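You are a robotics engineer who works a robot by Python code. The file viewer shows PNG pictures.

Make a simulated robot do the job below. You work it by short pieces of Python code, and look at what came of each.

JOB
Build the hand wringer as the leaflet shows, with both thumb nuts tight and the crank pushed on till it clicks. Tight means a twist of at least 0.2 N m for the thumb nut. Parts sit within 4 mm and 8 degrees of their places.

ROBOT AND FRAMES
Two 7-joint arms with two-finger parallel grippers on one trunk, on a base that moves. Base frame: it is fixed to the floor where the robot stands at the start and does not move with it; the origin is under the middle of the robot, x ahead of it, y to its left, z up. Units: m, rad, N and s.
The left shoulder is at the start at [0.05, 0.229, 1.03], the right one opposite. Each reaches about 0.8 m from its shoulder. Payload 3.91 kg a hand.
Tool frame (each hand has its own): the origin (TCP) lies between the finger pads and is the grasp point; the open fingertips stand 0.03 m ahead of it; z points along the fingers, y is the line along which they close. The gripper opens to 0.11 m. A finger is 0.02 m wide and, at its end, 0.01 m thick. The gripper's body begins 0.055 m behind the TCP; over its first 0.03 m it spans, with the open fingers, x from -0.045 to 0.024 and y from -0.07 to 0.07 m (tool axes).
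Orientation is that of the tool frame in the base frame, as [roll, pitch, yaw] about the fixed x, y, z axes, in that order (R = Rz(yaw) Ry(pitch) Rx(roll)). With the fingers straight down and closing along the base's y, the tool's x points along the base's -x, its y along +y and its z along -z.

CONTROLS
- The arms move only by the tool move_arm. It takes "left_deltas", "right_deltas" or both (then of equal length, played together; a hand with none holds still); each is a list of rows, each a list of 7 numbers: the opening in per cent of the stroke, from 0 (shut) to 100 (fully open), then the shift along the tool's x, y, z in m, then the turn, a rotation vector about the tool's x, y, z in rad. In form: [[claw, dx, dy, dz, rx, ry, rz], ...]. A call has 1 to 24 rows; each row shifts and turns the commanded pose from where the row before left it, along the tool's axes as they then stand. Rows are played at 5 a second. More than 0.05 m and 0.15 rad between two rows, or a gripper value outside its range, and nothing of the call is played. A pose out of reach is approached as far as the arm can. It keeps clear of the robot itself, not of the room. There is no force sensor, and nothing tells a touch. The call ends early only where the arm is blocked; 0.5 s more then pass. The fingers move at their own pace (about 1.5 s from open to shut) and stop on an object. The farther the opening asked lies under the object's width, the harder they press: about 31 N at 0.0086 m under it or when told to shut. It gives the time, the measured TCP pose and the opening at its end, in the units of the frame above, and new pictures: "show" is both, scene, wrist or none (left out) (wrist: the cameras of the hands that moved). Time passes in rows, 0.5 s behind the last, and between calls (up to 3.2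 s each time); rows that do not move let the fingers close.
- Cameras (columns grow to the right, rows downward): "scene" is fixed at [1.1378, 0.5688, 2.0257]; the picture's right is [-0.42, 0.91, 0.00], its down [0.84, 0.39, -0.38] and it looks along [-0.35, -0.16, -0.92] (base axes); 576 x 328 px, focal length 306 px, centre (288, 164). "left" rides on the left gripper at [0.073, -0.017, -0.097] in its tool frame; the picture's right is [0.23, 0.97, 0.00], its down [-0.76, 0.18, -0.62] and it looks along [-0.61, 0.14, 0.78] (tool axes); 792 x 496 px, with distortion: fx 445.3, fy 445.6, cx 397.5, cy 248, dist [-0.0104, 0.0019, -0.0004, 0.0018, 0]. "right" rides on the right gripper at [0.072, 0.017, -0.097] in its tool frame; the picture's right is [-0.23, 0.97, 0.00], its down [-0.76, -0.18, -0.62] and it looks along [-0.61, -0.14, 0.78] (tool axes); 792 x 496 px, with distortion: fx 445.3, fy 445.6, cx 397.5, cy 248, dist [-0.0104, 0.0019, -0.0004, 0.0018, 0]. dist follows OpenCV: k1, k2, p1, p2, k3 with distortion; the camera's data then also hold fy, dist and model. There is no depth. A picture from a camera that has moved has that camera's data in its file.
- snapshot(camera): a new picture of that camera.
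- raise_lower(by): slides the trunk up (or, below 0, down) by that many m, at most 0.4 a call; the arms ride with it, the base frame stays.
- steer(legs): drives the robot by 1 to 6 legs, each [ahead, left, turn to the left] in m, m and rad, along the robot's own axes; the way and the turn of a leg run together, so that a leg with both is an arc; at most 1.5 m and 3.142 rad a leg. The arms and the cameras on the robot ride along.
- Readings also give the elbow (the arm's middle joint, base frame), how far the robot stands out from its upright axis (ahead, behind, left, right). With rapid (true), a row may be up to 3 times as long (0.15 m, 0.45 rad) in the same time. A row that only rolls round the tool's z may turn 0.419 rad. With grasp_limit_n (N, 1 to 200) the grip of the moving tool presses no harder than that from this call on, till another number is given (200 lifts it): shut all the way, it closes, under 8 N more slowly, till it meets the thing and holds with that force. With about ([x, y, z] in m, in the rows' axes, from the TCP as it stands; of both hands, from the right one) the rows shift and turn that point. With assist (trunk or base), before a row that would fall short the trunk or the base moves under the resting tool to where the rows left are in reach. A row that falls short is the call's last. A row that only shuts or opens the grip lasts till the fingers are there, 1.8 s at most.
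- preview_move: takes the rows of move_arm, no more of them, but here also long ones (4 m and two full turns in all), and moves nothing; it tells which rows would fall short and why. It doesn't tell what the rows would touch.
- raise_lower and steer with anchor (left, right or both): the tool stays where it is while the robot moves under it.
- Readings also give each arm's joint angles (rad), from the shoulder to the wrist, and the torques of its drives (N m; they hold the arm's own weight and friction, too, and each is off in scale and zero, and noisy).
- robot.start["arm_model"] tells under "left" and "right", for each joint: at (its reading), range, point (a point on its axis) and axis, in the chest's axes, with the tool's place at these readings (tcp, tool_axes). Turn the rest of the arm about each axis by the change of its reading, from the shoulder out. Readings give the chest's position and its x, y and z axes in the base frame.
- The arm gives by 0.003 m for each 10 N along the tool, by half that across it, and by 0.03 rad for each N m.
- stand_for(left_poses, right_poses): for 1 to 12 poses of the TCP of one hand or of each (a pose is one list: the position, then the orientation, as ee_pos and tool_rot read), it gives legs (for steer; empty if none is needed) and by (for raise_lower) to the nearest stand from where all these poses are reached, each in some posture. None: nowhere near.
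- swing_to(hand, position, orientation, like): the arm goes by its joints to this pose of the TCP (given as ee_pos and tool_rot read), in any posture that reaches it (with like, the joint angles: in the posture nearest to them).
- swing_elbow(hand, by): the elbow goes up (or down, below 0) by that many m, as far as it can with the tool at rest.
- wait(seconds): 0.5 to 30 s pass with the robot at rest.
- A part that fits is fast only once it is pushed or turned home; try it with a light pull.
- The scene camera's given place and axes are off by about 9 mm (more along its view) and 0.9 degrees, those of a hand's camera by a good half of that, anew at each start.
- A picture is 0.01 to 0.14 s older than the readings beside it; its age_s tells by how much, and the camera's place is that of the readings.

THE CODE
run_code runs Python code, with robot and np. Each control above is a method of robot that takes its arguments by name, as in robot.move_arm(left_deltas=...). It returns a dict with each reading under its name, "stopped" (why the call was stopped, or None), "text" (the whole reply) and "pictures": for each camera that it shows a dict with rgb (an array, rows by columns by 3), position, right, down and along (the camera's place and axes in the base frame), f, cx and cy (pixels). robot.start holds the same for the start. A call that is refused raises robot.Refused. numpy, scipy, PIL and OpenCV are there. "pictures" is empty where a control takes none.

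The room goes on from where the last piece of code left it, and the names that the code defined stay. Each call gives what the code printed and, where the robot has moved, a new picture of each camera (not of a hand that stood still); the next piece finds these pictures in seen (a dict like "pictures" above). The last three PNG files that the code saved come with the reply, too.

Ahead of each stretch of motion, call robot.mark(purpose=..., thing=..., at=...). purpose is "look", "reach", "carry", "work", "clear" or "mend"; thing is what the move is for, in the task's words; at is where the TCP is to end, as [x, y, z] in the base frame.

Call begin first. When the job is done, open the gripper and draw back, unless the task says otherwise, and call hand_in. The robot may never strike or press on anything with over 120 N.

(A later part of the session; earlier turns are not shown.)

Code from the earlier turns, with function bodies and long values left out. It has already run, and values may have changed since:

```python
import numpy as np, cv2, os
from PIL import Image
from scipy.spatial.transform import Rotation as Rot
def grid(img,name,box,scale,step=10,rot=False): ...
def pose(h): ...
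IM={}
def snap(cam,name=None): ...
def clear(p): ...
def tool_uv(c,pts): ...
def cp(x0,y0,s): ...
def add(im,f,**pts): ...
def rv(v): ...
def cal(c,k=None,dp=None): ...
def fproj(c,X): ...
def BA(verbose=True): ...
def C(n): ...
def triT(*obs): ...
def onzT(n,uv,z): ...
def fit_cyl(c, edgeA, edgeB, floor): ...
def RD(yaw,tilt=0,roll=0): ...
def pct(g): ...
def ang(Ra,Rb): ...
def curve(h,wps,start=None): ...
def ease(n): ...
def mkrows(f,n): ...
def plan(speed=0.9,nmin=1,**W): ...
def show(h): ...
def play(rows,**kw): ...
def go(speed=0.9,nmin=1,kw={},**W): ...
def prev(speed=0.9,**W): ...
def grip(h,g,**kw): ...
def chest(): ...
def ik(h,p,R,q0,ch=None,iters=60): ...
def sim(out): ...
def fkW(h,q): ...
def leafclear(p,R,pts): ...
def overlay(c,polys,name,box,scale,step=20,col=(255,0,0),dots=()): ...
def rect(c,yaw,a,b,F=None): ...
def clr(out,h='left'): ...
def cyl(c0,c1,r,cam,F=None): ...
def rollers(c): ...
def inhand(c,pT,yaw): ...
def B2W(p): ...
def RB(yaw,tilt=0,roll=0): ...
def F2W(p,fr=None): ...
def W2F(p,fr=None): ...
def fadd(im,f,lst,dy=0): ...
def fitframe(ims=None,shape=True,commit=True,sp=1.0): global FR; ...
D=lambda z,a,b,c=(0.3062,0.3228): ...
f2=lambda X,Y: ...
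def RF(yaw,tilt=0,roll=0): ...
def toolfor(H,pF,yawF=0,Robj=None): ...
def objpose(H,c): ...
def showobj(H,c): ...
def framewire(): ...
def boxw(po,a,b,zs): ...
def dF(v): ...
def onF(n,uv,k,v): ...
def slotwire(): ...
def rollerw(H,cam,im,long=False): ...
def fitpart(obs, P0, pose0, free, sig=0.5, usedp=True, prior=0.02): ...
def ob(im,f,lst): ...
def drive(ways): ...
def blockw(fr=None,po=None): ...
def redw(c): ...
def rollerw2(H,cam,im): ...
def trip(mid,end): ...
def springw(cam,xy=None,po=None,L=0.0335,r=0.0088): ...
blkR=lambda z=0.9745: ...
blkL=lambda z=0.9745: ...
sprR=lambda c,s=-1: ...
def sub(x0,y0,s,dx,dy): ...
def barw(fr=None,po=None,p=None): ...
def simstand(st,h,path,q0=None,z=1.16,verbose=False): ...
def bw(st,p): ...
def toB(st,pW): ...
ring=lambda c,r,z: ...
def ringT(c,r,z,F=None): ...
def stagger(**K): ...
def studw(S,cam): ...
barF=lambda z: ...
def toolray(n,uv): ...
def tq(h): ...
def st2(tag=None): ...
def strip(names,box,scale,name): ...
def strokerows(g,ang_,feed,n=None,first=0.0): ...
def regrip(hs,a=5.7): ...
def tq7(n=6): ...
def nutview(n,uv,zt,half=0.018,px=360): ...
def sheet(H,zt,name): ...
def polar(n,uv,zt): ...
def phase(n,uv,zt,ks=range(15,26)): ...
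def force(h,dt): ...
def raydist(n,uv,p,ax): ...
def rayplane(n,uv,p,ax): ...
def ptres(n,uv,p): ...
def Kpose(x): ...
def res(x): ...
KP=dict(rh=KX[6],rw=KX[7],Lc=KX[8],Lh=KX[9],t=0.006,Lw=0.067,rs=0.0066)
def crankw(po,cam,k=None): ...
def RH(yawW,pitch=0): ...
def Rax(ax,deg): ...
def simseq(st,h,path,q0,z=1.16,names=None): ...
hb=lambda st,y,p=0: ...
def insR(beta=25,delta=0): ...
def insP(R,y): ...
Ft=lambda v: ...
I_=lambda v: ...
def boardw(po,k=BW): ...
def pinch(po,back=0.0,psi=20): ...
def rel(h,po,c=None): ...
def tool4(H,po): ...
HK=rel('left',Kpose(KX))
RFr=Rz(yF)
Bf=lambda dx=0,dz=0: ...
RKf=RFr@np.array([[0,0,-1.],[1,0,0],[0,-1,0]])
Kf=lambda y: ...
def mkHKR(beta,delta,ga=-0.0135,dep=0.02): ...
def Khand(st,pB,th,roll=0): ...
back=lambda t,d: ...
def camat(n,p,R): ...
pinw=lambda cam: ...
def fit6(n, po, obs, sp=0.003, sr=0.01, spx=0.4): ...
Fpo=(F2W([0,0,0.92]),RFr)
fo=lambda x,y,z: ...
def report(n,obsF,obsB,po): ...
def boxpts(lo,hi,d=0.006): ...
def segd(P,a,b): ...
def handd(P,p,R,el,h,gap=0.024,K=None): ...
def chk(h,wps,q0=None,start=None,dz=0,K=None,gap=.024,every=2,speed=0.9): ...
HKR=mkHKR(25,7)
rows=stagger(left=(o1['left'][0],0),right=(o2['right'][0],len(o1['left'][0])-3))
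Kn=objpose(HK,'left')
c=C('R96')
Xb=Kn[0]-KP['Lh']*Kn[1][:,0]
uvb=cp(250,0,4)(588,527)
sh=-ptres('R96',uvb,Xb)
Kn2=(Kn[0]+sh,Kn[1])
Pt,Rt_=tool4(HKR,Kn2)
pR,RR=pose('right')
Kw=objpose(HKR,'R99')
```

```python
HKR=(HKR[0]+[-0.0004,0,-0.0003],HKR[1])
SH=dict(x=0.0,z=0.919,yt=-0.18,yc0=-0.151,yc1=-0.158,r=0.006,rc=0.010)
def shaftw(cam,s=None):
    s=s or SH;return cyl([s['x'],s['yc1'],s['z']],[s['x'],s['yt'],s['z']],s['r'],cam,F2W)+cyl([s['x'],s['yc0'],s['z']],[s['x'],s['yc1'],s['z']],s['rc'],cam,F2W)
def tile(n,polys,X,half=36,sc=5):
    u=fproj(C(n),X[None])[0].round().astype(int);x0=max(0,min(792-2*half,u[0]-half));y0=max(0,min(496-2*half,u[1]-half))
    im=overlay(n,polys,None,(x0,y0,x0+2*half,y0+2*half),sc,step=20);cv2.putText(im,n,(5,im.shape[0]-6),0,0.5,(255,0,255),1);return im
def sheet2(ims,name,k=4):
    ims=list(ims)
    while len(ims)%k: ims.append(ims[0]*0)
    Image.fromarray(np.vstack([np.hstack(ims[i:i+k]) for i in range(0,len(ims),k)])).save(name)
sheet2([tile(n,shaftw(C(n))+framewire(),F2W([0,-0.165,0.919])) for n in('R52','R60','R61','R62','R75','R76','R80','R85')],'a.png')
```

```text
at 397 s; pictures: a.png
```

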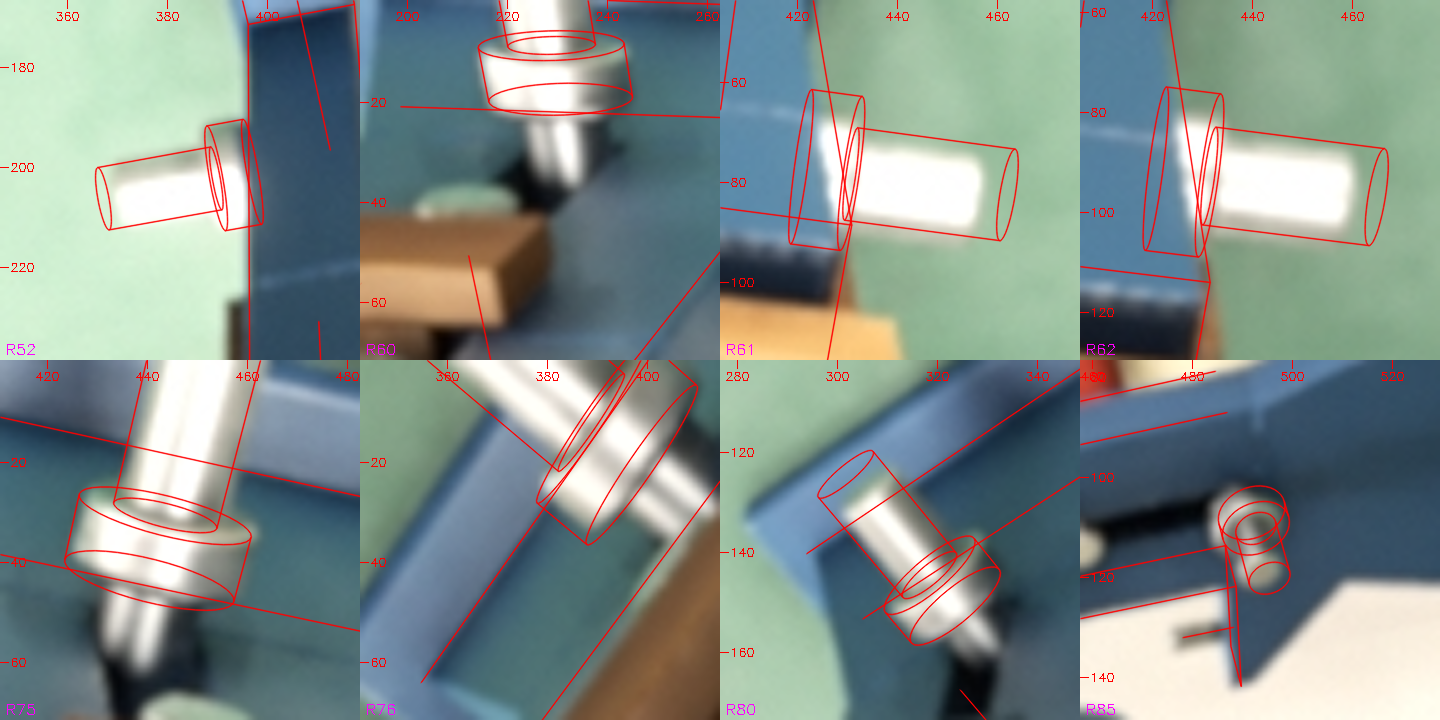

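```python
SH.update(yt=-0.176,x=-0.0005,z=0.9192)
Kf=lambda y:(F2W([SH['x'],y,SH['z']]),RKf)
Ka=(F2W([-0.065,-0.175,1.135]),Rax(dF([0,1,0]),-52)@RKf)
Kb=(F2W([0.022,-0.197,1.04]),Rax(dF([1,0,0]),-12)@RKf)
WR=[(*tool4(HKR,Ka),0),(*tool4(HKR,Kb),0),(*tool4(HKR,Kf(-0.196)),0)]
q=chk('right',WR,K=HKR,every=1,speed=0.8)
pL,RL=pose('left')
WL=[(pL-0.035*RL[:,2],RL,pct(0.05)),(F2W([-0.004,0.055,1.135]),RF(92),pct(0.082)),(F2W([0,0.065,1.071]),RF(90),pct(0.078))]
chk('left',WL,gap=0.08,every=1,speed=0.5)
o1=plan(0.45,left=WL);o2=plan(0.8,right=WR)
rows=stagger(left=(o1['left'][0],0),right=(o2['right'][0],3))
print(len(o1['left'][0]),len(rows['left']),robot.preview_move(left_deltas=rows['left'],right_deltas=rows['right'])['text'])
for i,(p,R,g) in enumerate(o1['left'][1]): print(i,W2F(p).round(3),round(g*.0011,3),'| handle',W2F((lambda t:t[0]+t[1]@(HKR[0]+HKR[1]@[-0.047,0.085,0]))(o2['right'][1][max(0,i-3)])).round(3))
```

```text
0 [-0.112  0.016  1.113] el [-0.03  0.4   1.25] [ 1.59  0.7  -1.98  2.28 -0.17 -1.04  0.05] 0.000 leaf ('cam', 0.182) frame ('crank', 0.047)
 1 [-0.11  -0.03   1.124] el [-0.06  0.35  1.27] [ 1.68  0.88 -2.    2.34 -0.04 -0.91  0.04] 0.000 leaf ('cam', 0.151) frame ('crank', 0.047)
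 2 [-0.107 -0.075  1.132] el [-0.1   0.32  1.28] [ 1.79  1.04 -2.03  2.36  0.14 -0.76 -0.02] 0.000 leaf ('cam', 0.128) frame ('crank', 0.037)
 3 [-0.104 -0.117  1.139] el [-0.14  0.29  1.29] [ 1.93  1.17 -2.11  2.34  0.39 -0.62 -0.15] 0.000 leaf ('cam', 0.114) frame ('crank', 0.027)
 4 [-0.099 -0.152  1.143] el [-0.17  0.28  1.3 ] [ 2.1   1.25 -2.22  2.29  0.71 -0.53 -0.36] 0.000 leaf ('crank', 0.105) frame ('crank', 0.023)
 5 [-0.092 -0.178  1.146] el [-0.18  0.27  1.31] [ 2.24  1.28 -2.32  2.22  1.06 -0.5  -0.6 ] 0.000 leaf ('crank', 0.083) frame ('crank', 0.029)
 6 [-0.083 -0.194  1.147] el [-0.18  0.28  1.32] [ 2.3   1.26 -2.37  2.14  1.34 -0.52 -0.76] 0.000 leaf ('crank', 0.073) frame ('crank', 0.04)
 7 [-0.071 -0.199  1.147] el [-0.16  0.29  1.33] [ 2.31  1.18 -2.37  2.05  1.56 -0.57 -0.87] 0.000 leaf ('crank', 0.072) frame ('crank', 0.044)
 8 [-0.056 -0.202  1.144] el [-0.14  0.3   1.35] [ 2.29  1.09 -2.35  1.93  1.75 -0.64 -0.97] 0.000 leaf ('crank', 0.074) frame ('crank', 0.049)
 9 [-0.04  -0.205  1.138] el [-0.12  0.32  1.35] [ 2.24  1.   -2.32  1.79  1.91 -0.73 -1.06] 0.000 leaf ('crank', 0.079) frame ('crank', 0.053)
10 [-0.023 -0.208  1.129] el [-0.1   0.34  1.36] [ 2.17  0.91 -2.29  1.65  2.04 -0.83 -1.14] 0.000 leaf ('crank', 0.086) frame ('crank', 0.054)
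11 [-0.007 -0.21   1.118] el [-0.08  0.36  1.36] [ 2.1   0.82 -2.26  1.49  2.14 -0.94 -1.2 ] 0.000 leaf ('body', 0.09) frame ('crank', 0.046)
12 [ 0.006 -0.212  1.105] el [-0.05  0.38  1.35] [ 2.02  0.72 -2.25  1.32  2.22 -1.06 -1.25] 0.000 leaf ('body', 0.085) frame ('crank', 0.042)
13 [ 0.017 -0.214  1.09 ] el [-0.03  0.41  1.34] [ 1.94  0.63 -2.24  1.14  2.29 -1.18 -1.3 ] 0.000 leaf ('body', 0.082) frame ('crank', 0.042)
14 [ 0.023 -0.215  1.073] el [-0.01  0.44  1.32] [ 1.86  0.54 -2.23  0.95  2.34 -1.31 -1.34] 0.000 leaf ('body', 0.079) frame ('crank', 0.042)
15 [ 0.024 -0.215  1.054] el [-0.    0.45  1.3 ] [ 1.79  0.48 -2.23  0.83  2.37 -1.38 -1.37] 0.000 leaf ('body', 0.07) frame ('crank', 0.043)
16 [ 0.02  -0.216  1.023] el [-0.01  0.45  1.28] [ 1.72  0.51 -2.2   0.82  2.4  -1.33 -1.42] 0.000 leaf ('body', 0.046) frame ('crank', 0.037)
17 [ 0.013 -0.217  0.982] el [-0.01  0.44  1.26] [ 1.63  0.53 -2.18  0.82  2.43 -1.27 -1.49] 0.000 leaf ('body', 0.029) frame ('crank', 0.038)
18 [ 0.002 -0.218  0.937] el [-0.01  0.43  1.23] [ 1.52  0.55 -2.14  0.8   2.47 -1.21 -1.57] 0.000 leaf ('body', 0.026) frame ('body', 0.046)
 0 [-0.01   0.012  1.137] el [-0.03  1.04  1.32] [ 1.81  0.07 -1.8   0.97  2.06 -1.3   2.57] 0.000 leaf ('fing', 0.282) frame ('fing', 0.052)
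 1 [-0.011  0.019  1.165] el [-0.03  1.05  1.34] [ 1.86  0.08 -1.78  0.97  2.08 -1.35  2.56] 0.000 leaf ('fing', 0.294) frame ('fing', 0.079)
 2 [-0.01   0.025  1.171] el [-0.03  1.04  1.34] [ 1.87  0.08 -1.79  0.95  2.08 -1.38  2.54] 0.000 leaf ('fing', 0.303) frame ('fing', 0.085)
 3 [-0.009  0.033  1.166] el [-0.03  1.04  1.34] [ 1.87  0.06 -1.81  0.92  2.06 -1.43  2.51] 0.000 leaf ('fing', 0.312) frame ('fing', 0.08)
 4 [-0.007  0.041  1.159] el [-0.03  1.03  1.34] [ 1.87  0.03 -1.84  0.89  2.04 -1.46  2.47] 0.000 leaf ('fing', 0.32) frame ('fing', 0.073)
 5 [-0.006  0.048  1.148] el [-0.03  1.03  1.34] [ 1.86  0.01 -1.86  0.87  2.02 -1.49  2.43] 0.000 leaf ('cam', 0.314) frame ('fing', 0.063)
 6 [-0.004  0.054  1.137] el [-0.03  1.02  1.33] [ 1.85 -0.01 -1.89  0.84  2.   -1.52  2.4 ] 0.000 leaf ('cam', 0.304) frame ('fing', 0.051)
 7 [-0.003  0.059  1.121] el [-0.03  1.02  1.33] [ 1.83 -0.   -1.91  0.86  1.98 -1.5   2.39] 0.000 leaf ('cam', 0.297) frame ('fing', 0.036)
 8 [-0.001  0.062  1.098] el [-0.03  1.02  1.32] [ 1.79  0.01 -1.92  0.87  1.97 -1.46  2.38] 0.000 leaf ('cam', 0.289) frame ('fing', 0.016)
 9 [0.    0.065 1.071] el [-0.02  1.03  1.3 ] [ 1.75  0.01 -1.94  0.88  1.95 -1.41  2.37] 0.000 leaf ('cam', 0.28) frame ('fing', 0.005)
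10 24 every row is in reach
0 [-0.01   0.012  1.137] 0.04 | handle [-0.007  0.007  1.116]
1 [-0.01   0.016  1.153] 0.043 | handle [-0.007  0.007  1.116]
2 [-0.011  0.022  1.171] 0.05 | handle [-0.007  0.007  1.116]
3 [-0.009  0.03   1.168] 0.057 | handle [-0.007  0.007  1.116]
4 [-0.008  0.038  1.162] 0.065 | handle [-0.006 -0.016  1.117]
5 [-0.006  0.046  1.152] 0.072 | handle [-0.005 -0.062  1.116]
6 [-0.005  0.053  1.14 ] 0.079 | handle [-0.005 -0.105  1.113]
7 [-0.003  0.058  1.126] 0.081 | handle [-0.004 -0.144  1.108]
8 [-0.002  0.062  1.103] 0.08 | handle [-0.004 -0.177  1.102]
9 [-0.001  0.064  1.083] 0.079 | handle [-0.003 -0.202  1.095]
10 [0.    0.065 1.071] 0.078 | handle [-0.    -0.218  1.087]
at 397 s; pictures: scene
```

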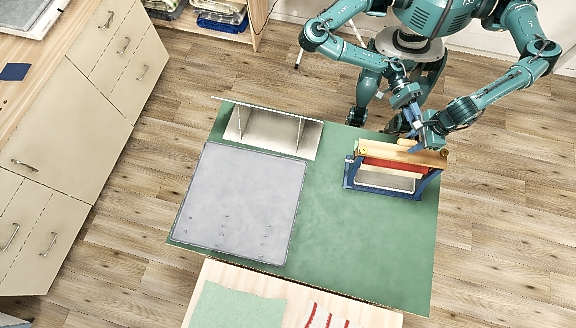

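```python
o2=plan(0.8,right=WR[:2])
rows=stagger(left=(o1['left'][0],0),right=(o2['right'][0],3))
robot.mark(purpose='carry',thing='crank',at=list(tool4(HKR,Kf(-0.196))[0]))
play(rows)
snap('left','L100');snap('right','R100')
q=chk('right',[WR[2],(*tool4(HKR,Kf(-0.158)),0)],K=HKR,every=1,speed=0.5)
overlay('R100',crankw(objpose(HKR,'R100'),C('R100'))+shaftw(C('R100'))+framewire(),'a.png',(280,0,560,280),3.6)
```

```text
left T [0.2124 0.842  1.0727] z [-0.002 -0.002 -1.   ] x [ 0.076 -0.997  0.002] gap 0.0787 elbowT [-0.025  1.025  1.305] q [1.763, 0.003, -1.958, 0.867, 1.976, -1.412, 2.358] tq [15.26, 0.63, 4.37, -2.24, 0.04, 0.17, -0.04]
right T [0.2564 0.5682 1.063 ] z [-0.121  0.215 -0.969] x [ 0.024 -0.975 -0.219] gap 0.0232 elbowT [-0.007  0.447  1.292] q [1.751, 0.517, -2.044, 0.846, 2.194, -1.443, -1.304] tq [16.37, -0.84, 4.4, -2.03, 0.29, -0.23, -0.04]
 0 [ 0.024 -0.213  1.063] el [-0.01  0.45  1.29] [ 1.75  0.51 -2.04  0.84  2.19 -1.44 -1.3 ] 0.000 leaf ('body', 0.078) frame ('crank', 0.041)
 1 [ 0.02  -0.217  1.024] el [-0.01  0.44  1.27] [ 1.68  0.54 -2.04  0.85  2.21 -1.38 -1.34] 0.000 leaf ('body', 0.048) frame ('crank', 0.039)
 2 [ 0.016 -0.219  0.991] el [-0.01  0.44  1.25] [ 1.61  0.55 -2.02  0.83  2.23 -1.33 -1.39] 0.000 leaf ('body', 0.035) frame ('crank', 0.041)
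 3 [ 0.012 -0.22   0.965] el [-0.01  0.43  1.24] [ 1.55  0.56 -2.01  0.81  2.25 -1.29 -1.44] 0.000 leaf ('body', 0.027) frame ('body', 0.045)
 4 [ 0.008 -0.22   0.947] el [-0.01  0.43  1.22] [ 1.5   0.56 -1.99  0.8   2.27 -1.27 -1.48] 0.000 leaf ('body', 0.025) frame ('body', 0.045)
 5 [ 0.003 -0.219  0.938] el [-0.01  0.43  1.22] [ 1.47  0.58 -1.97  0.8   2.3  -1.26 -1.51] 0.000 leaf ('body', 0.027) frame ('body', 0.045)
 6 [ 0.    -0.21   0.937] el [-0.01  0.43  1.22] [ 1.47  0.58 -1.96  0.83  2.3  -1.24 -1.49] 0.000 leaf ('body', 0.026) frame ('body', 0.038)
 7 [ 0.002 -0.18   0.937] el [-0.01  0.44  1.22] [ 1.48  0.55 -1.97  0.87  2.29 -1.2  -1.43] 0.000 leaf ('arm', 0.04) frame ('body', 0.009)
at 402 s; pictures: scene, right, left, a.png
```

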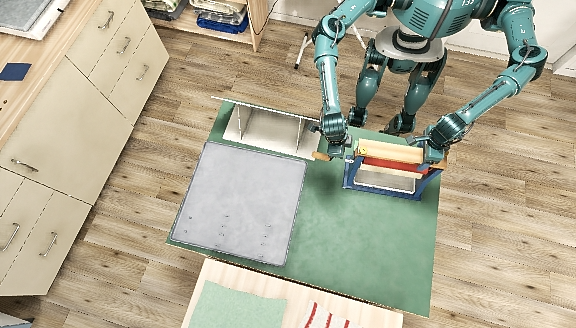

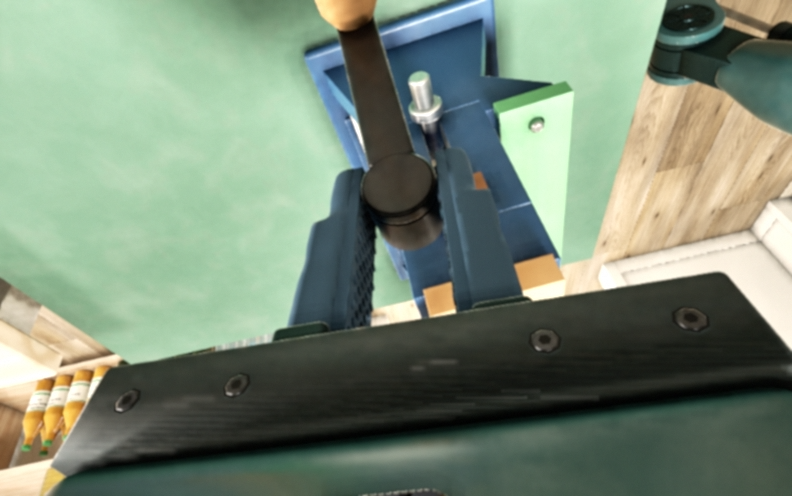

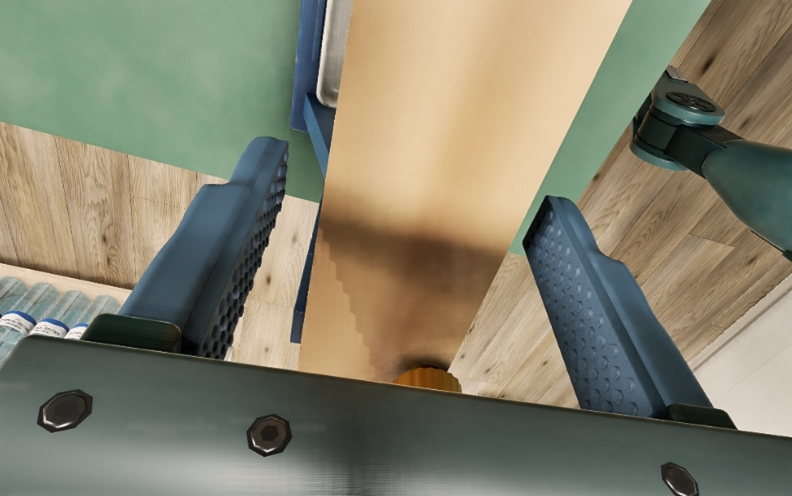

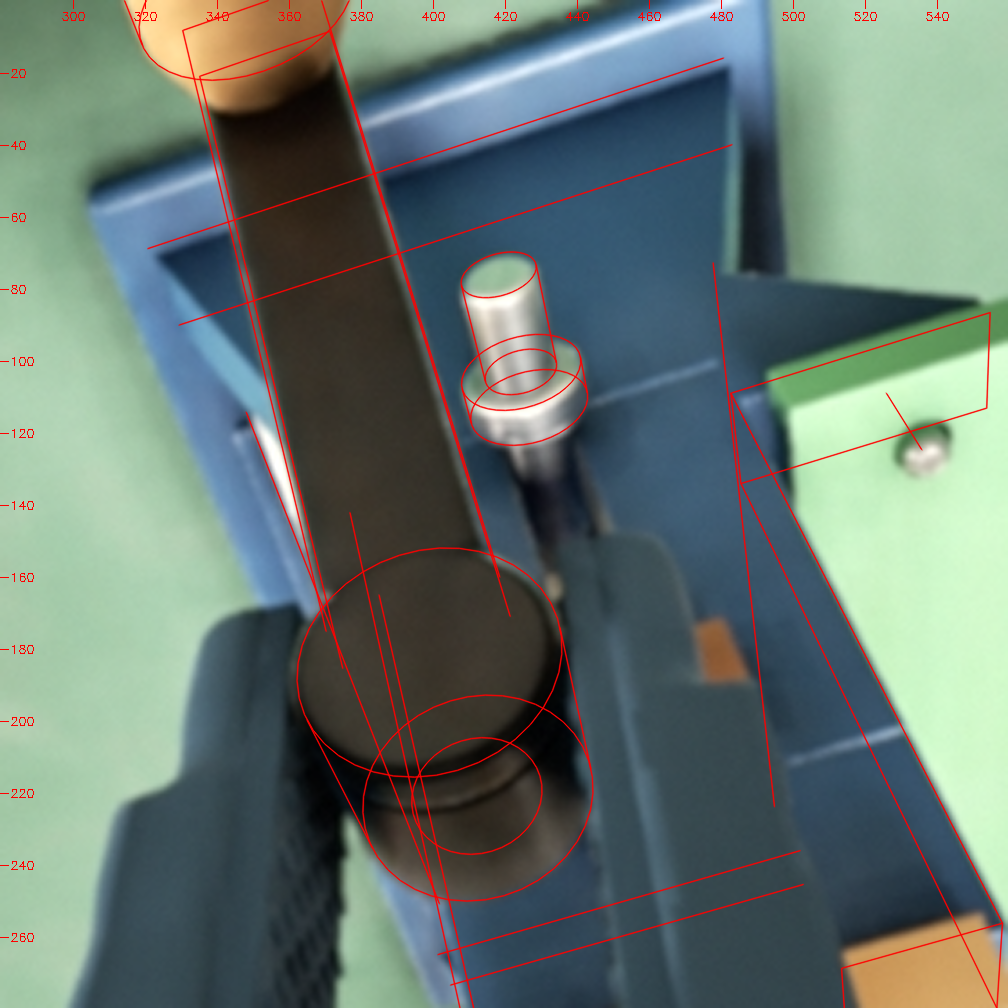

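```python
for uv in[(351,5),(313,255),(628,8),(470,325)]: print(onF('L100',uv,2,1.0533).round(4))
print(W2F(pose('left')[0]))
overlay('L100',[np.array([F2W([s*0.0288,y,1.0533]) for y in np.linspace(0.0,0.15,20)]) for s in(1,-1)],'a.png',(250,0,700,400),2.4)
```

```text
[0.0278 0.0133 1.0533]
[0.028  0.0847 1.0533]
[-0.0306  0.0003  1.0533]
[-0.0303  0.1045  1.0533]
[0.0007 0.0631 1.0727]
at 402 s; pictures: a.png
```

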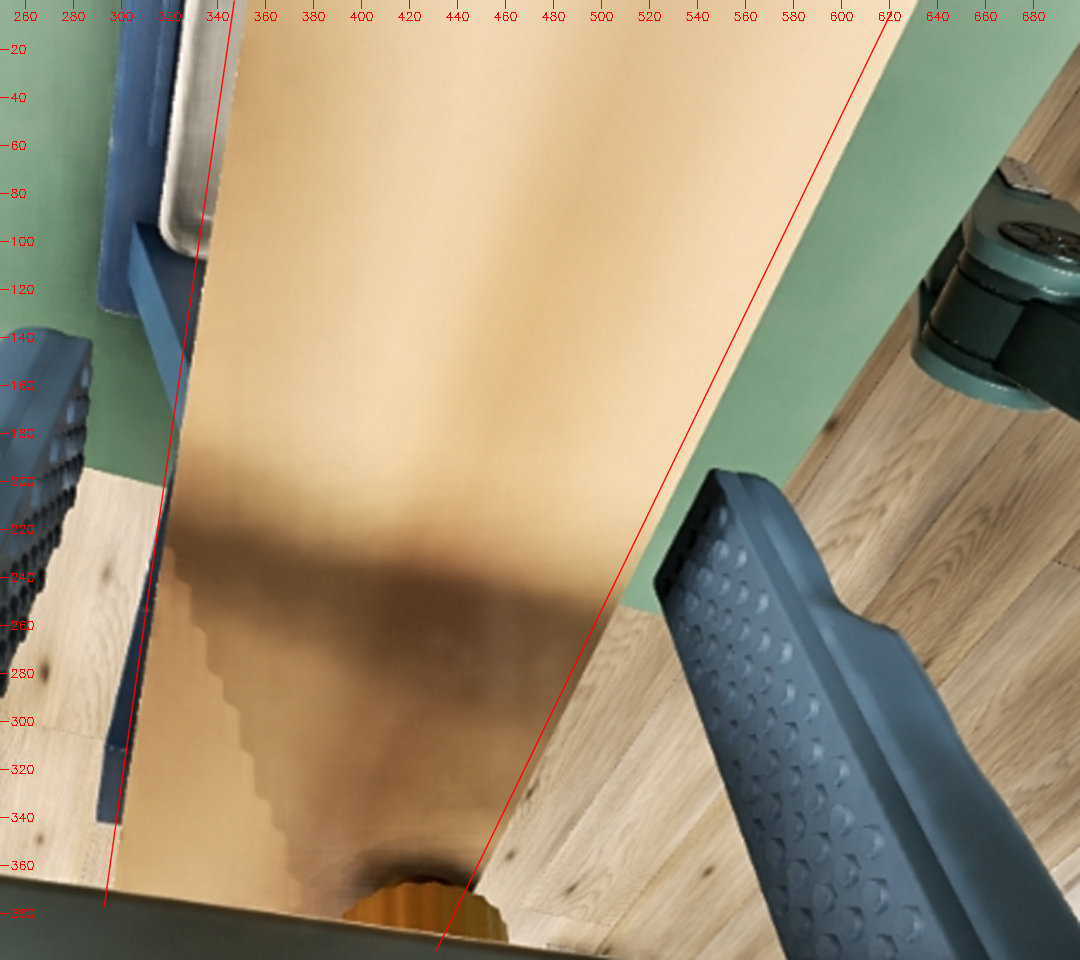

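```python
pL,RL=pose('left');pc=pL+dF([-0.002,0,-0.002])
Kc=(F2W([0.012,-0.196,0.965]),Rax(dF([1,0,0]),-5)@RKf)
W=dict(right=[(*tool4(HKR,Kc),0),(*tool4(HKR,Kf(-0.196)),0)],left=[(pc,RL,pct(0.066))])
out=plan(0.5,**W);rows={h:o[0] for h,o in out.items()};n=len(rows['left'])
d0=list((pc-pL)@RL);rows['left']=[[pct(0.07)]+[float(x) for x in d0]+[0,0,0]]+[[pct(0.064),0,0,0,0,0,0]]+[[0.0,0,0,0,0,0,0]]*(n-2)
t0={h:tq(h) for h in('left','right')}
play(rows)
snap('left','L101');snap('right','R101')
print(W2F(objpose(HKR,'R101')[0]),(tq('left')-t0['left']).round(2))
overlay('R101',crankw(objpose(HKR,'R101'),C('R101'))+shaftw(C('R101')),'a.png',(350,200,500,330),7)
```

```text
right T [0.2327 0.5607 0.9352] z [-0.141  0.41  -0.901] x [ 0.012 -0.909 -0.416] gap 0.0232 elbowT [-0.016  0.424  1.216] q [1.463, 0.59, -1.96, 0.815, 2.299, -1.246, -1.504] tq [15.82, 1.3, 4.62, -1.06, 0.55, -0.25, 0.02]
left T [0.2109 0.8434 1.0694] z [-0.003 -0.004 -1.   ] x [ 0.076 -0.997  0.004] gap 0.0571 elbowT [-0.025  1.026  1.303] q [1.761, 0.012, -1.958, 0.888, 1.972, -1.401, 2.37] tq [14.64, 0.22, 4.12, -1.22, 0.53, -0.2, -0.01]
[-0.0021 -0.1968  0.9176] [-0.62 -0.41 -0.25  1.02  0.49 -0.37  0.03]
at 404 s; pictures: scene, right, left, a.png
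```

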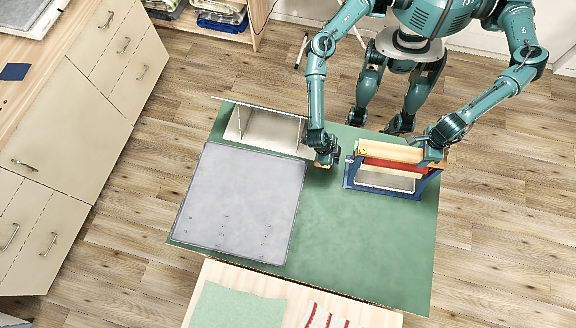

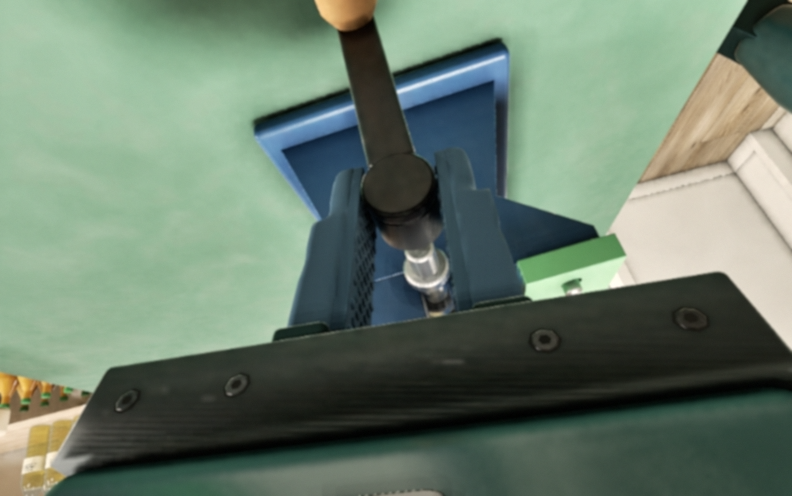

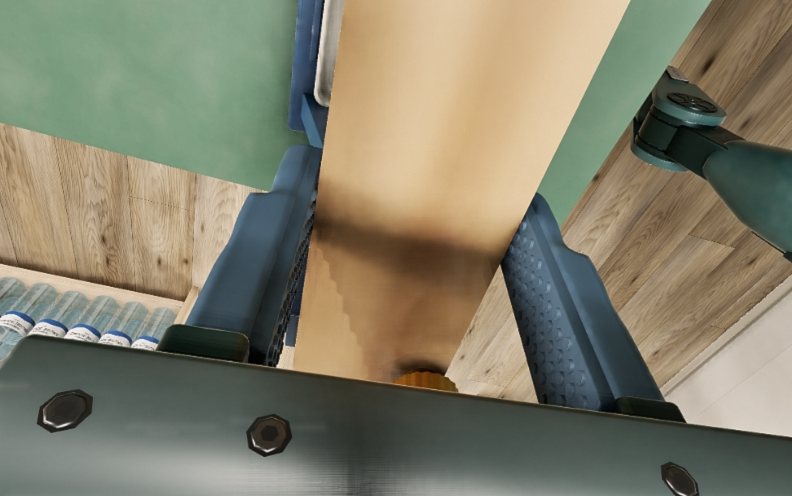

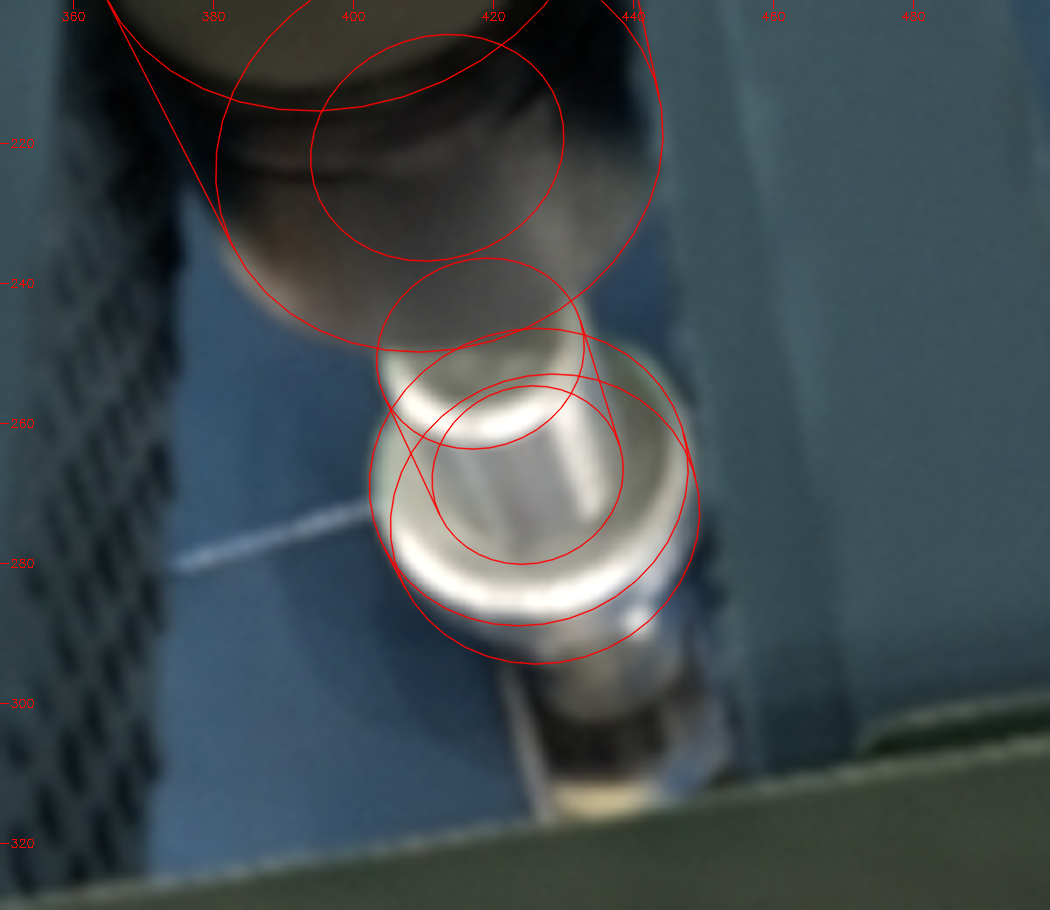

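```python
Kn=objpose(HKR,'R101');print('axis',(Kn[1][:,0]@RFr).round(4),'arm',(Kn[1][:,1]@RFr).round(4))
Kt=lambda y:(F2W([-0.0008,y,0.9186]),RKf)
t0={h:tq(h) for h in('left','right')}
def st3(tag):
    snap('right','R'+tag);snap('left','L'+tag)
    print('socket',W2F(objpose(HKR,'right')[0]).round(4),'left',W2F(pose('left')[0]).round(4),'F right',force('right',tq('right')-t0['right']).round(1),'F left',force('left',tq('left')-t0['left']).round(1))
robot.mark(purpose='work',thing='crank',at=list(tool4(HKR,Kt(-0.158))[0]))
go(speed=0.3,nmin=6,right=[(*tool4(HKR,Kt(-0.183)),0),(*tool4(HKR,Kt(-0.169)),0)])
st3('102')
overlay('R102',crankw(objpose(HKR,'R102'),C('R102'))+shaftw(C('R102')),'a.png',(340,140,490,310),6)
```

```text
axis [ 0.004   1.     -0.0038] arm [-0.002  -0.0037 -1.    ]
right T [0.2327 0.5828 0.9382] z [-0.145  0.411 -0.9  ] x [ 0.015 -0.908 -0.418] gap 0.0232 elbowT [-0.012  0.435  1.215] q [1.463, 0.559, -1.944, 0.831, 2.281, -1.236, -1.461] tq [16.03, -3.49, 5.68, 2.44, 1.97, -0.22, 0.08]
socket [-0.0006 -0.1747  0.9206] left [-0.0007  0.0646  1.0694] F right [-2.4  8.5  1.1] F left [ 0.2 -1.4  0.7]
at 405 s; pictures: scene, right, a.png
```

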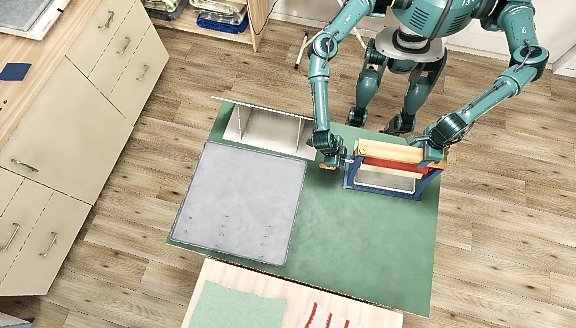

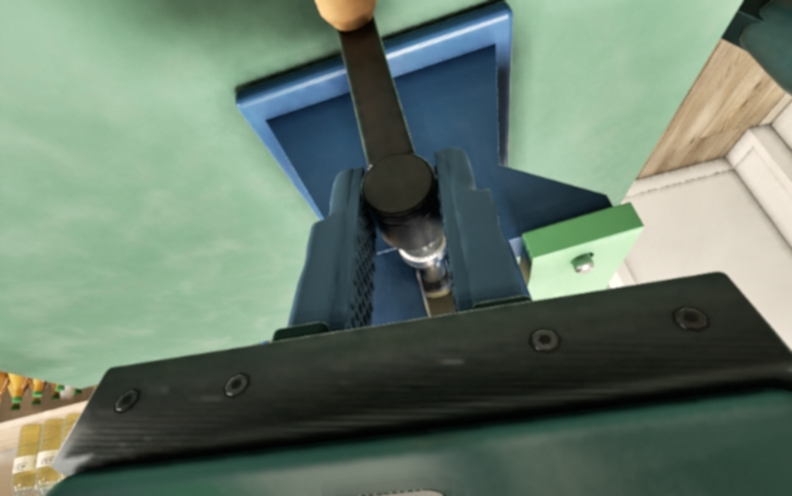

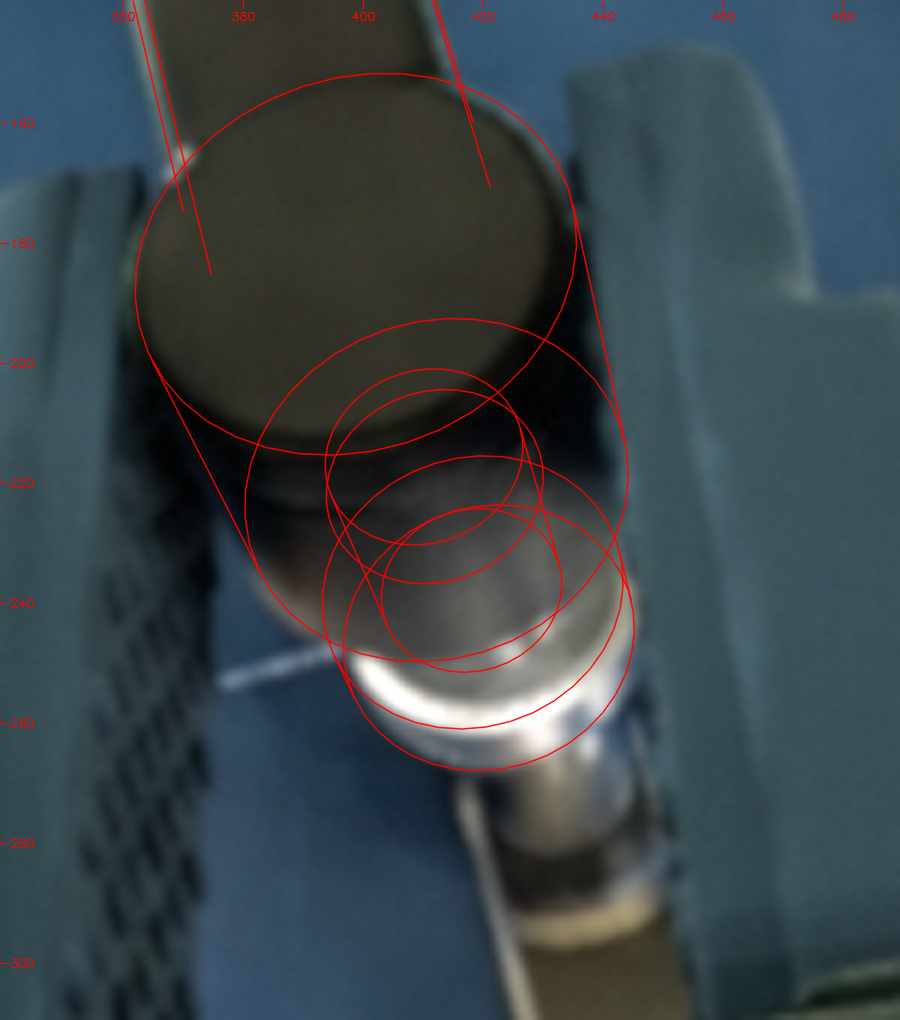

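```python
def mv(h,*ds,g=0.0,**kw):
    R=pose(h)[1];return play({h:[[float(g)]+[float(x) for x in dF(d)@R]+[0,0,0] for d in ds]},**kw)
mv('right',[0,-0.0055,-0.0003],[0,-0.001,-0.0011])
st3('103')
ims=[overlay(n,crankw(objpose(HKR,n),C(n))[:4]+shaftw(C(n))[4:5],None,(370,200,460,290),7) for n in('R102','R103')]
Image.fromarray(np.hstack(ims)).save('a.png')
strip(['R102','R103'],(220,60,300,140),7,'b.png')
```

```text
right T [0.2328 0.5802 0.9354] z [-0.147  0.418 -0.896] x [ 0.019 -0.905 -0.425] gap 0.0232 elbowT [-0.013  0.433  1.217] q [1.452, 0.562, -1.936, 0.822, 2.285, -1.241, -1.477] tq [16.21, 1.63, 3.97, -0.49, 0.52, -0.17, 0.03]
socket [-0.0008 -0.1771  0.918 ] left [-0.0007  0.0646  1.0694] F right [-1.6 -0.5  1.1] F left [0.  0.4 0.1]
at 406 s; pictures: scene, a.png, b.png
```

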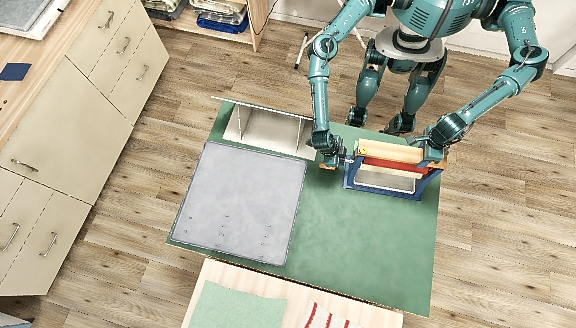

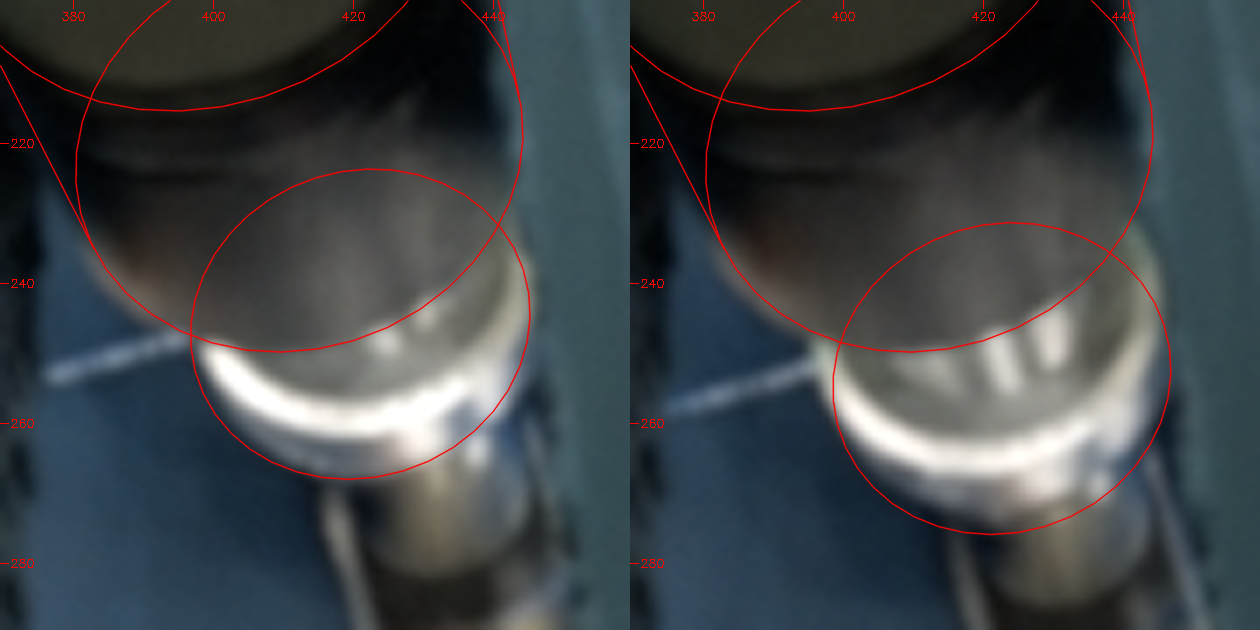

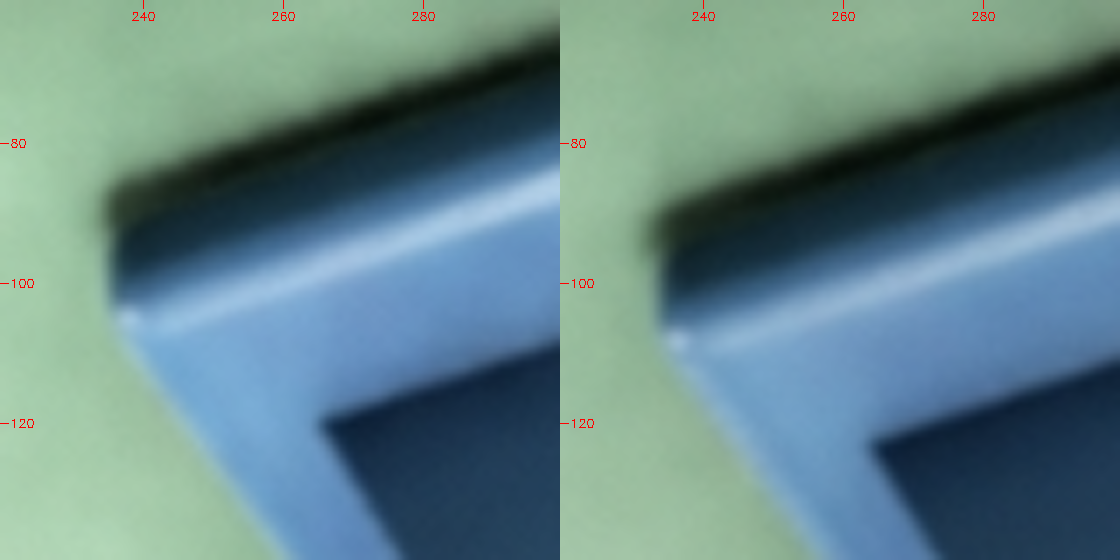

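```python
def track(n0,n1,uvs,win=9):
    g0,g1=[cv2.cvtColor(np.ascontiguousarray(IM[n]['rgb']),cv2.COLOR_RGB2GRAY) for n in(n0,n1)]
    p1,ok,er=cv2.calcOpticalFlowPyrLK(g0,g1,np.float32(uvs).reshape(-1,1,2),None,winSize=(2*win+1,2*win+1),maxLevel=1);return p1.reshape(-1,2)
feat=[((238,104),2,0.812),((265.5,120),2,0.814),((492,47),2,0.814),((508,10),2,0.812),((584,266),2,0.9406),((643,226),1,-0.15),((523,236),1,-0.15),((630,203),1,-0.15),((418,259),1,-0.158)]
X=np.array([onF('R102',u,k,v) for u,k,v in feat]);print(X.round(3))
def relmove(n):
    U=track('R102',n,[f_[0] for f_ in feat])
    c=C(n);Fp,r_=fit6(n,Fpo,[(x-[0,0,.92],u) for x,u in zip(X,U)],0.01,0.02,0.3);K=objpose(HKR,n)
    return ((K[0]-Fp[0])@Fp[1]+[0,0,.92]).round(4),(K[1][:,0]@Fp[1]).round(4),r_
print(W2F(objpose(HKR,'R102')[0]).round(4),relmove('R103'))
ims=[]
for n,gap in(('R102',0.0),('R103',0.0015)):
    K=objpose(HKR,n);Fk=lambda v:K[0]+K[1]@np.array(v,float)
    ims.append(overlay(n,cyl([0.018+gap,0,0],[0.025+gap,0,0],0.01,C(n),Fk)[:2]+cyl([-0.0008,0,0],[-0.024,0,0],0.0117,C(n),Fk),None,(355,145,455,285),7))
Image.fromarray(np.hstack(ims)).save('a.png')
```

```text
[[ 0.071 -0.157  0.812]
 [ 0.063 -0.143  0.814]
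 [-0.065 -0.141  0.814]
 [-0.074 -0.158  0.812]
 [-0.062 -0.133  0.941]
 [-0.083 -0.15   0.938]
 [-0.04  -0.15   0.928]
 [-0.083 -0.15   0.927]
 [ 0.002 -0.158  0.928]]
[-0.0006 -0.1747  0.9206] (array([-0.0015, -0.1757,  0.9187]), array([-0.0051,  1.    ,  0.0049]), array([ 0.1, -0.4,  0.5,  0. , -0.4,  0.5, -0.4, -0.4, -0.1, -0.5,  0. , -0.1,  0.3,  0.1,  0.4,  0.5, -0.3,  0.2]))
at 406 s; pictures: a.png
```

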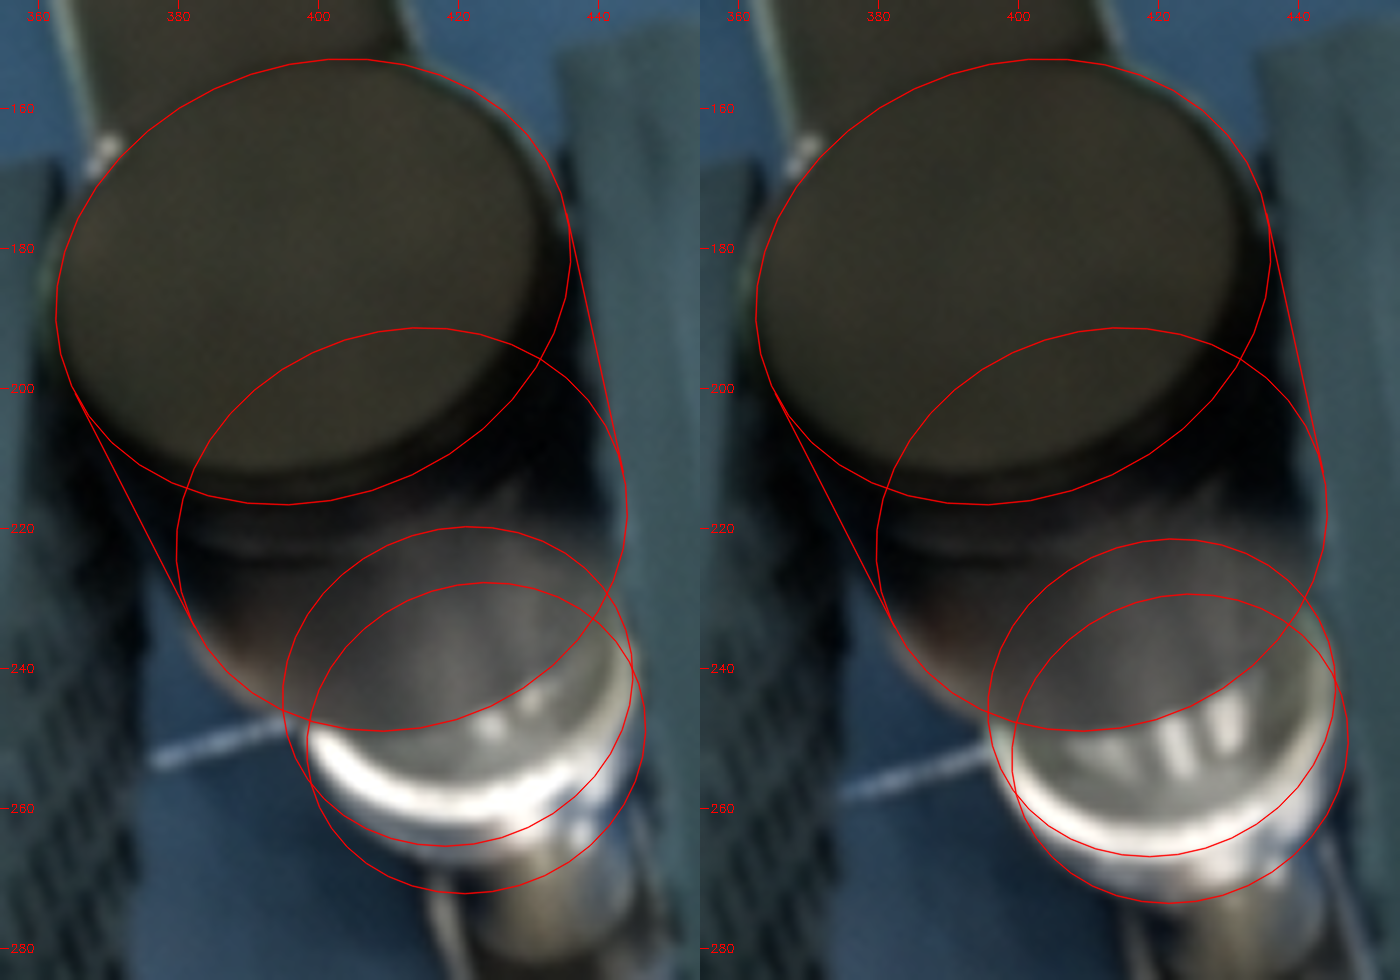

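```python
mv('right',[0,0.002,0],[0,0.002,0],[0,0.0025,0],[0,0.0025,0])
st3('104');print(relmove('R104')[:2])
strip(['R103','R104'],(355,145,465,295),5,'a.png')
```

```text
right T [0.2331 0.5905 0.9342] z [-0.149  0.418 -0.896] x [ 0.019 -0.905 -0.425] gap 0.0232 elbowT [-0.01   0.436  1.213] q [1.454, 0.552, -1.932, 0.834, 2.278, -1.234, -1.456] tq [17.13, 0.58, 4.32, -0.59, 0.66, -0.1, 0.06]
socket [ 0.0002 -0.1669  0.9168] left [-0.0007  0.0646  1.0694] F right [-0.1  0.8  1.6] F left [0.2 0.1 0.4]
(array([-0.0012, -0.1675,  0.9188]), array([-0.0149,  0.9999,  0.0042]))
at 407 s; pictures: scene, right, a.png
```

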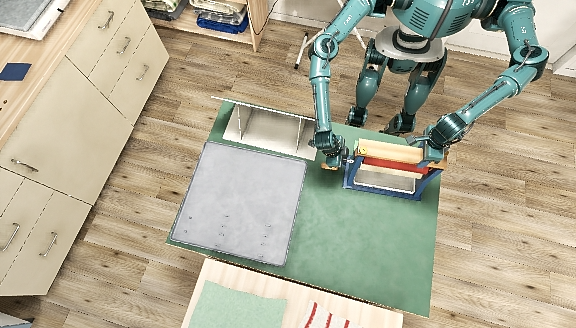

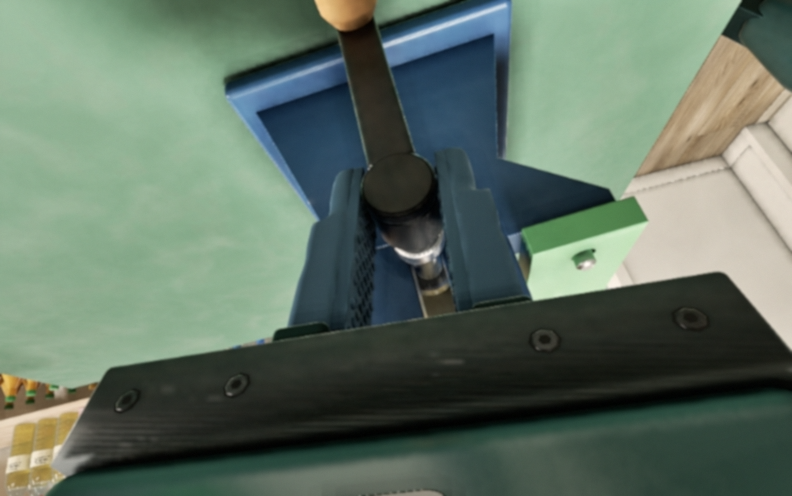

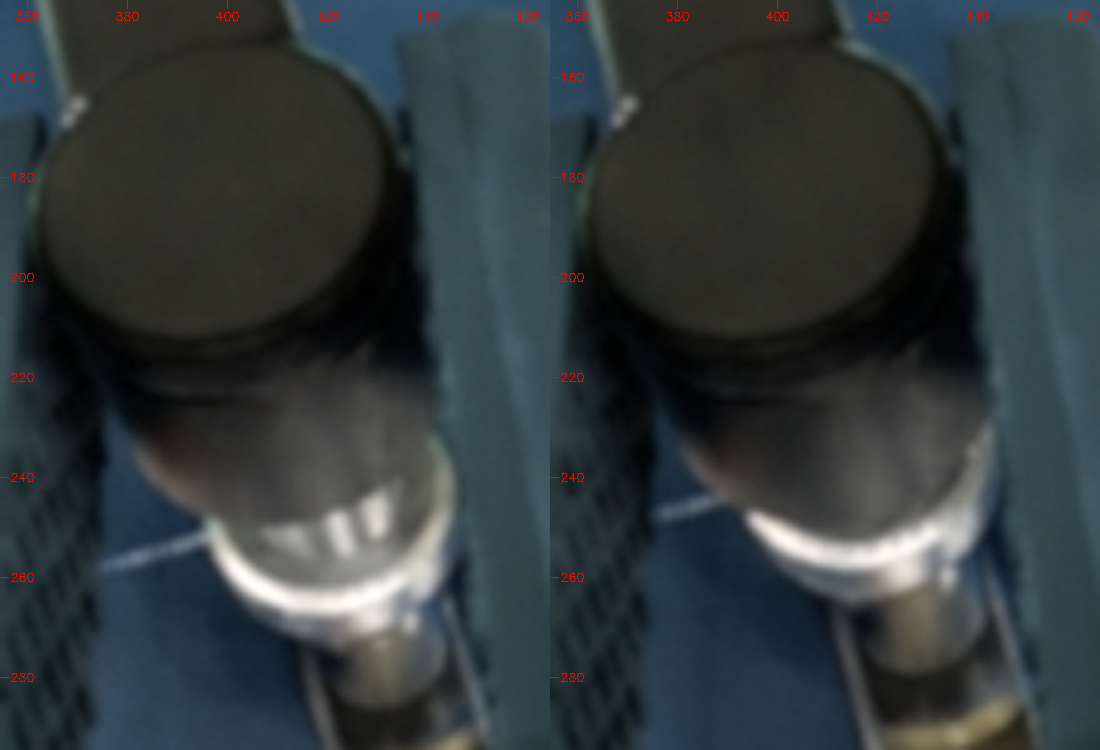

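```python
mv('right',*[[0,0.004,0]]*4)
st3('105');print(relmove('R105')[:2])
strip(['R104','R105'],(355,145,465,295),5,'a.png')
```

```text
right T [0.2311 0.5991 0.9343] z [-0.145  0.408 -0.901] x [ 0.012 -0.91  -0.414] gap 0.0232 elbowT [-0.007  0.438  1.219] q [1.48, 0.536, -1.977, 0.862, 2.297, -1.206, -1.419] tq [17.44, -4.81, 6.33, 1.7, 1.9, 0.72, -0.07]
socket [-0.0009 -0.1584  0.9166] left [-0.0007  0.0646  1.0694] F right [ 2.8 10.4  0.1] F left [ 0.3 -2.   0.5]
(array([ 0.0325, -0.1751,  0.8979]), array([-0.2311,  0.9005,  0.3684]))
at 408 s; pictures: scene, right, a.png
```

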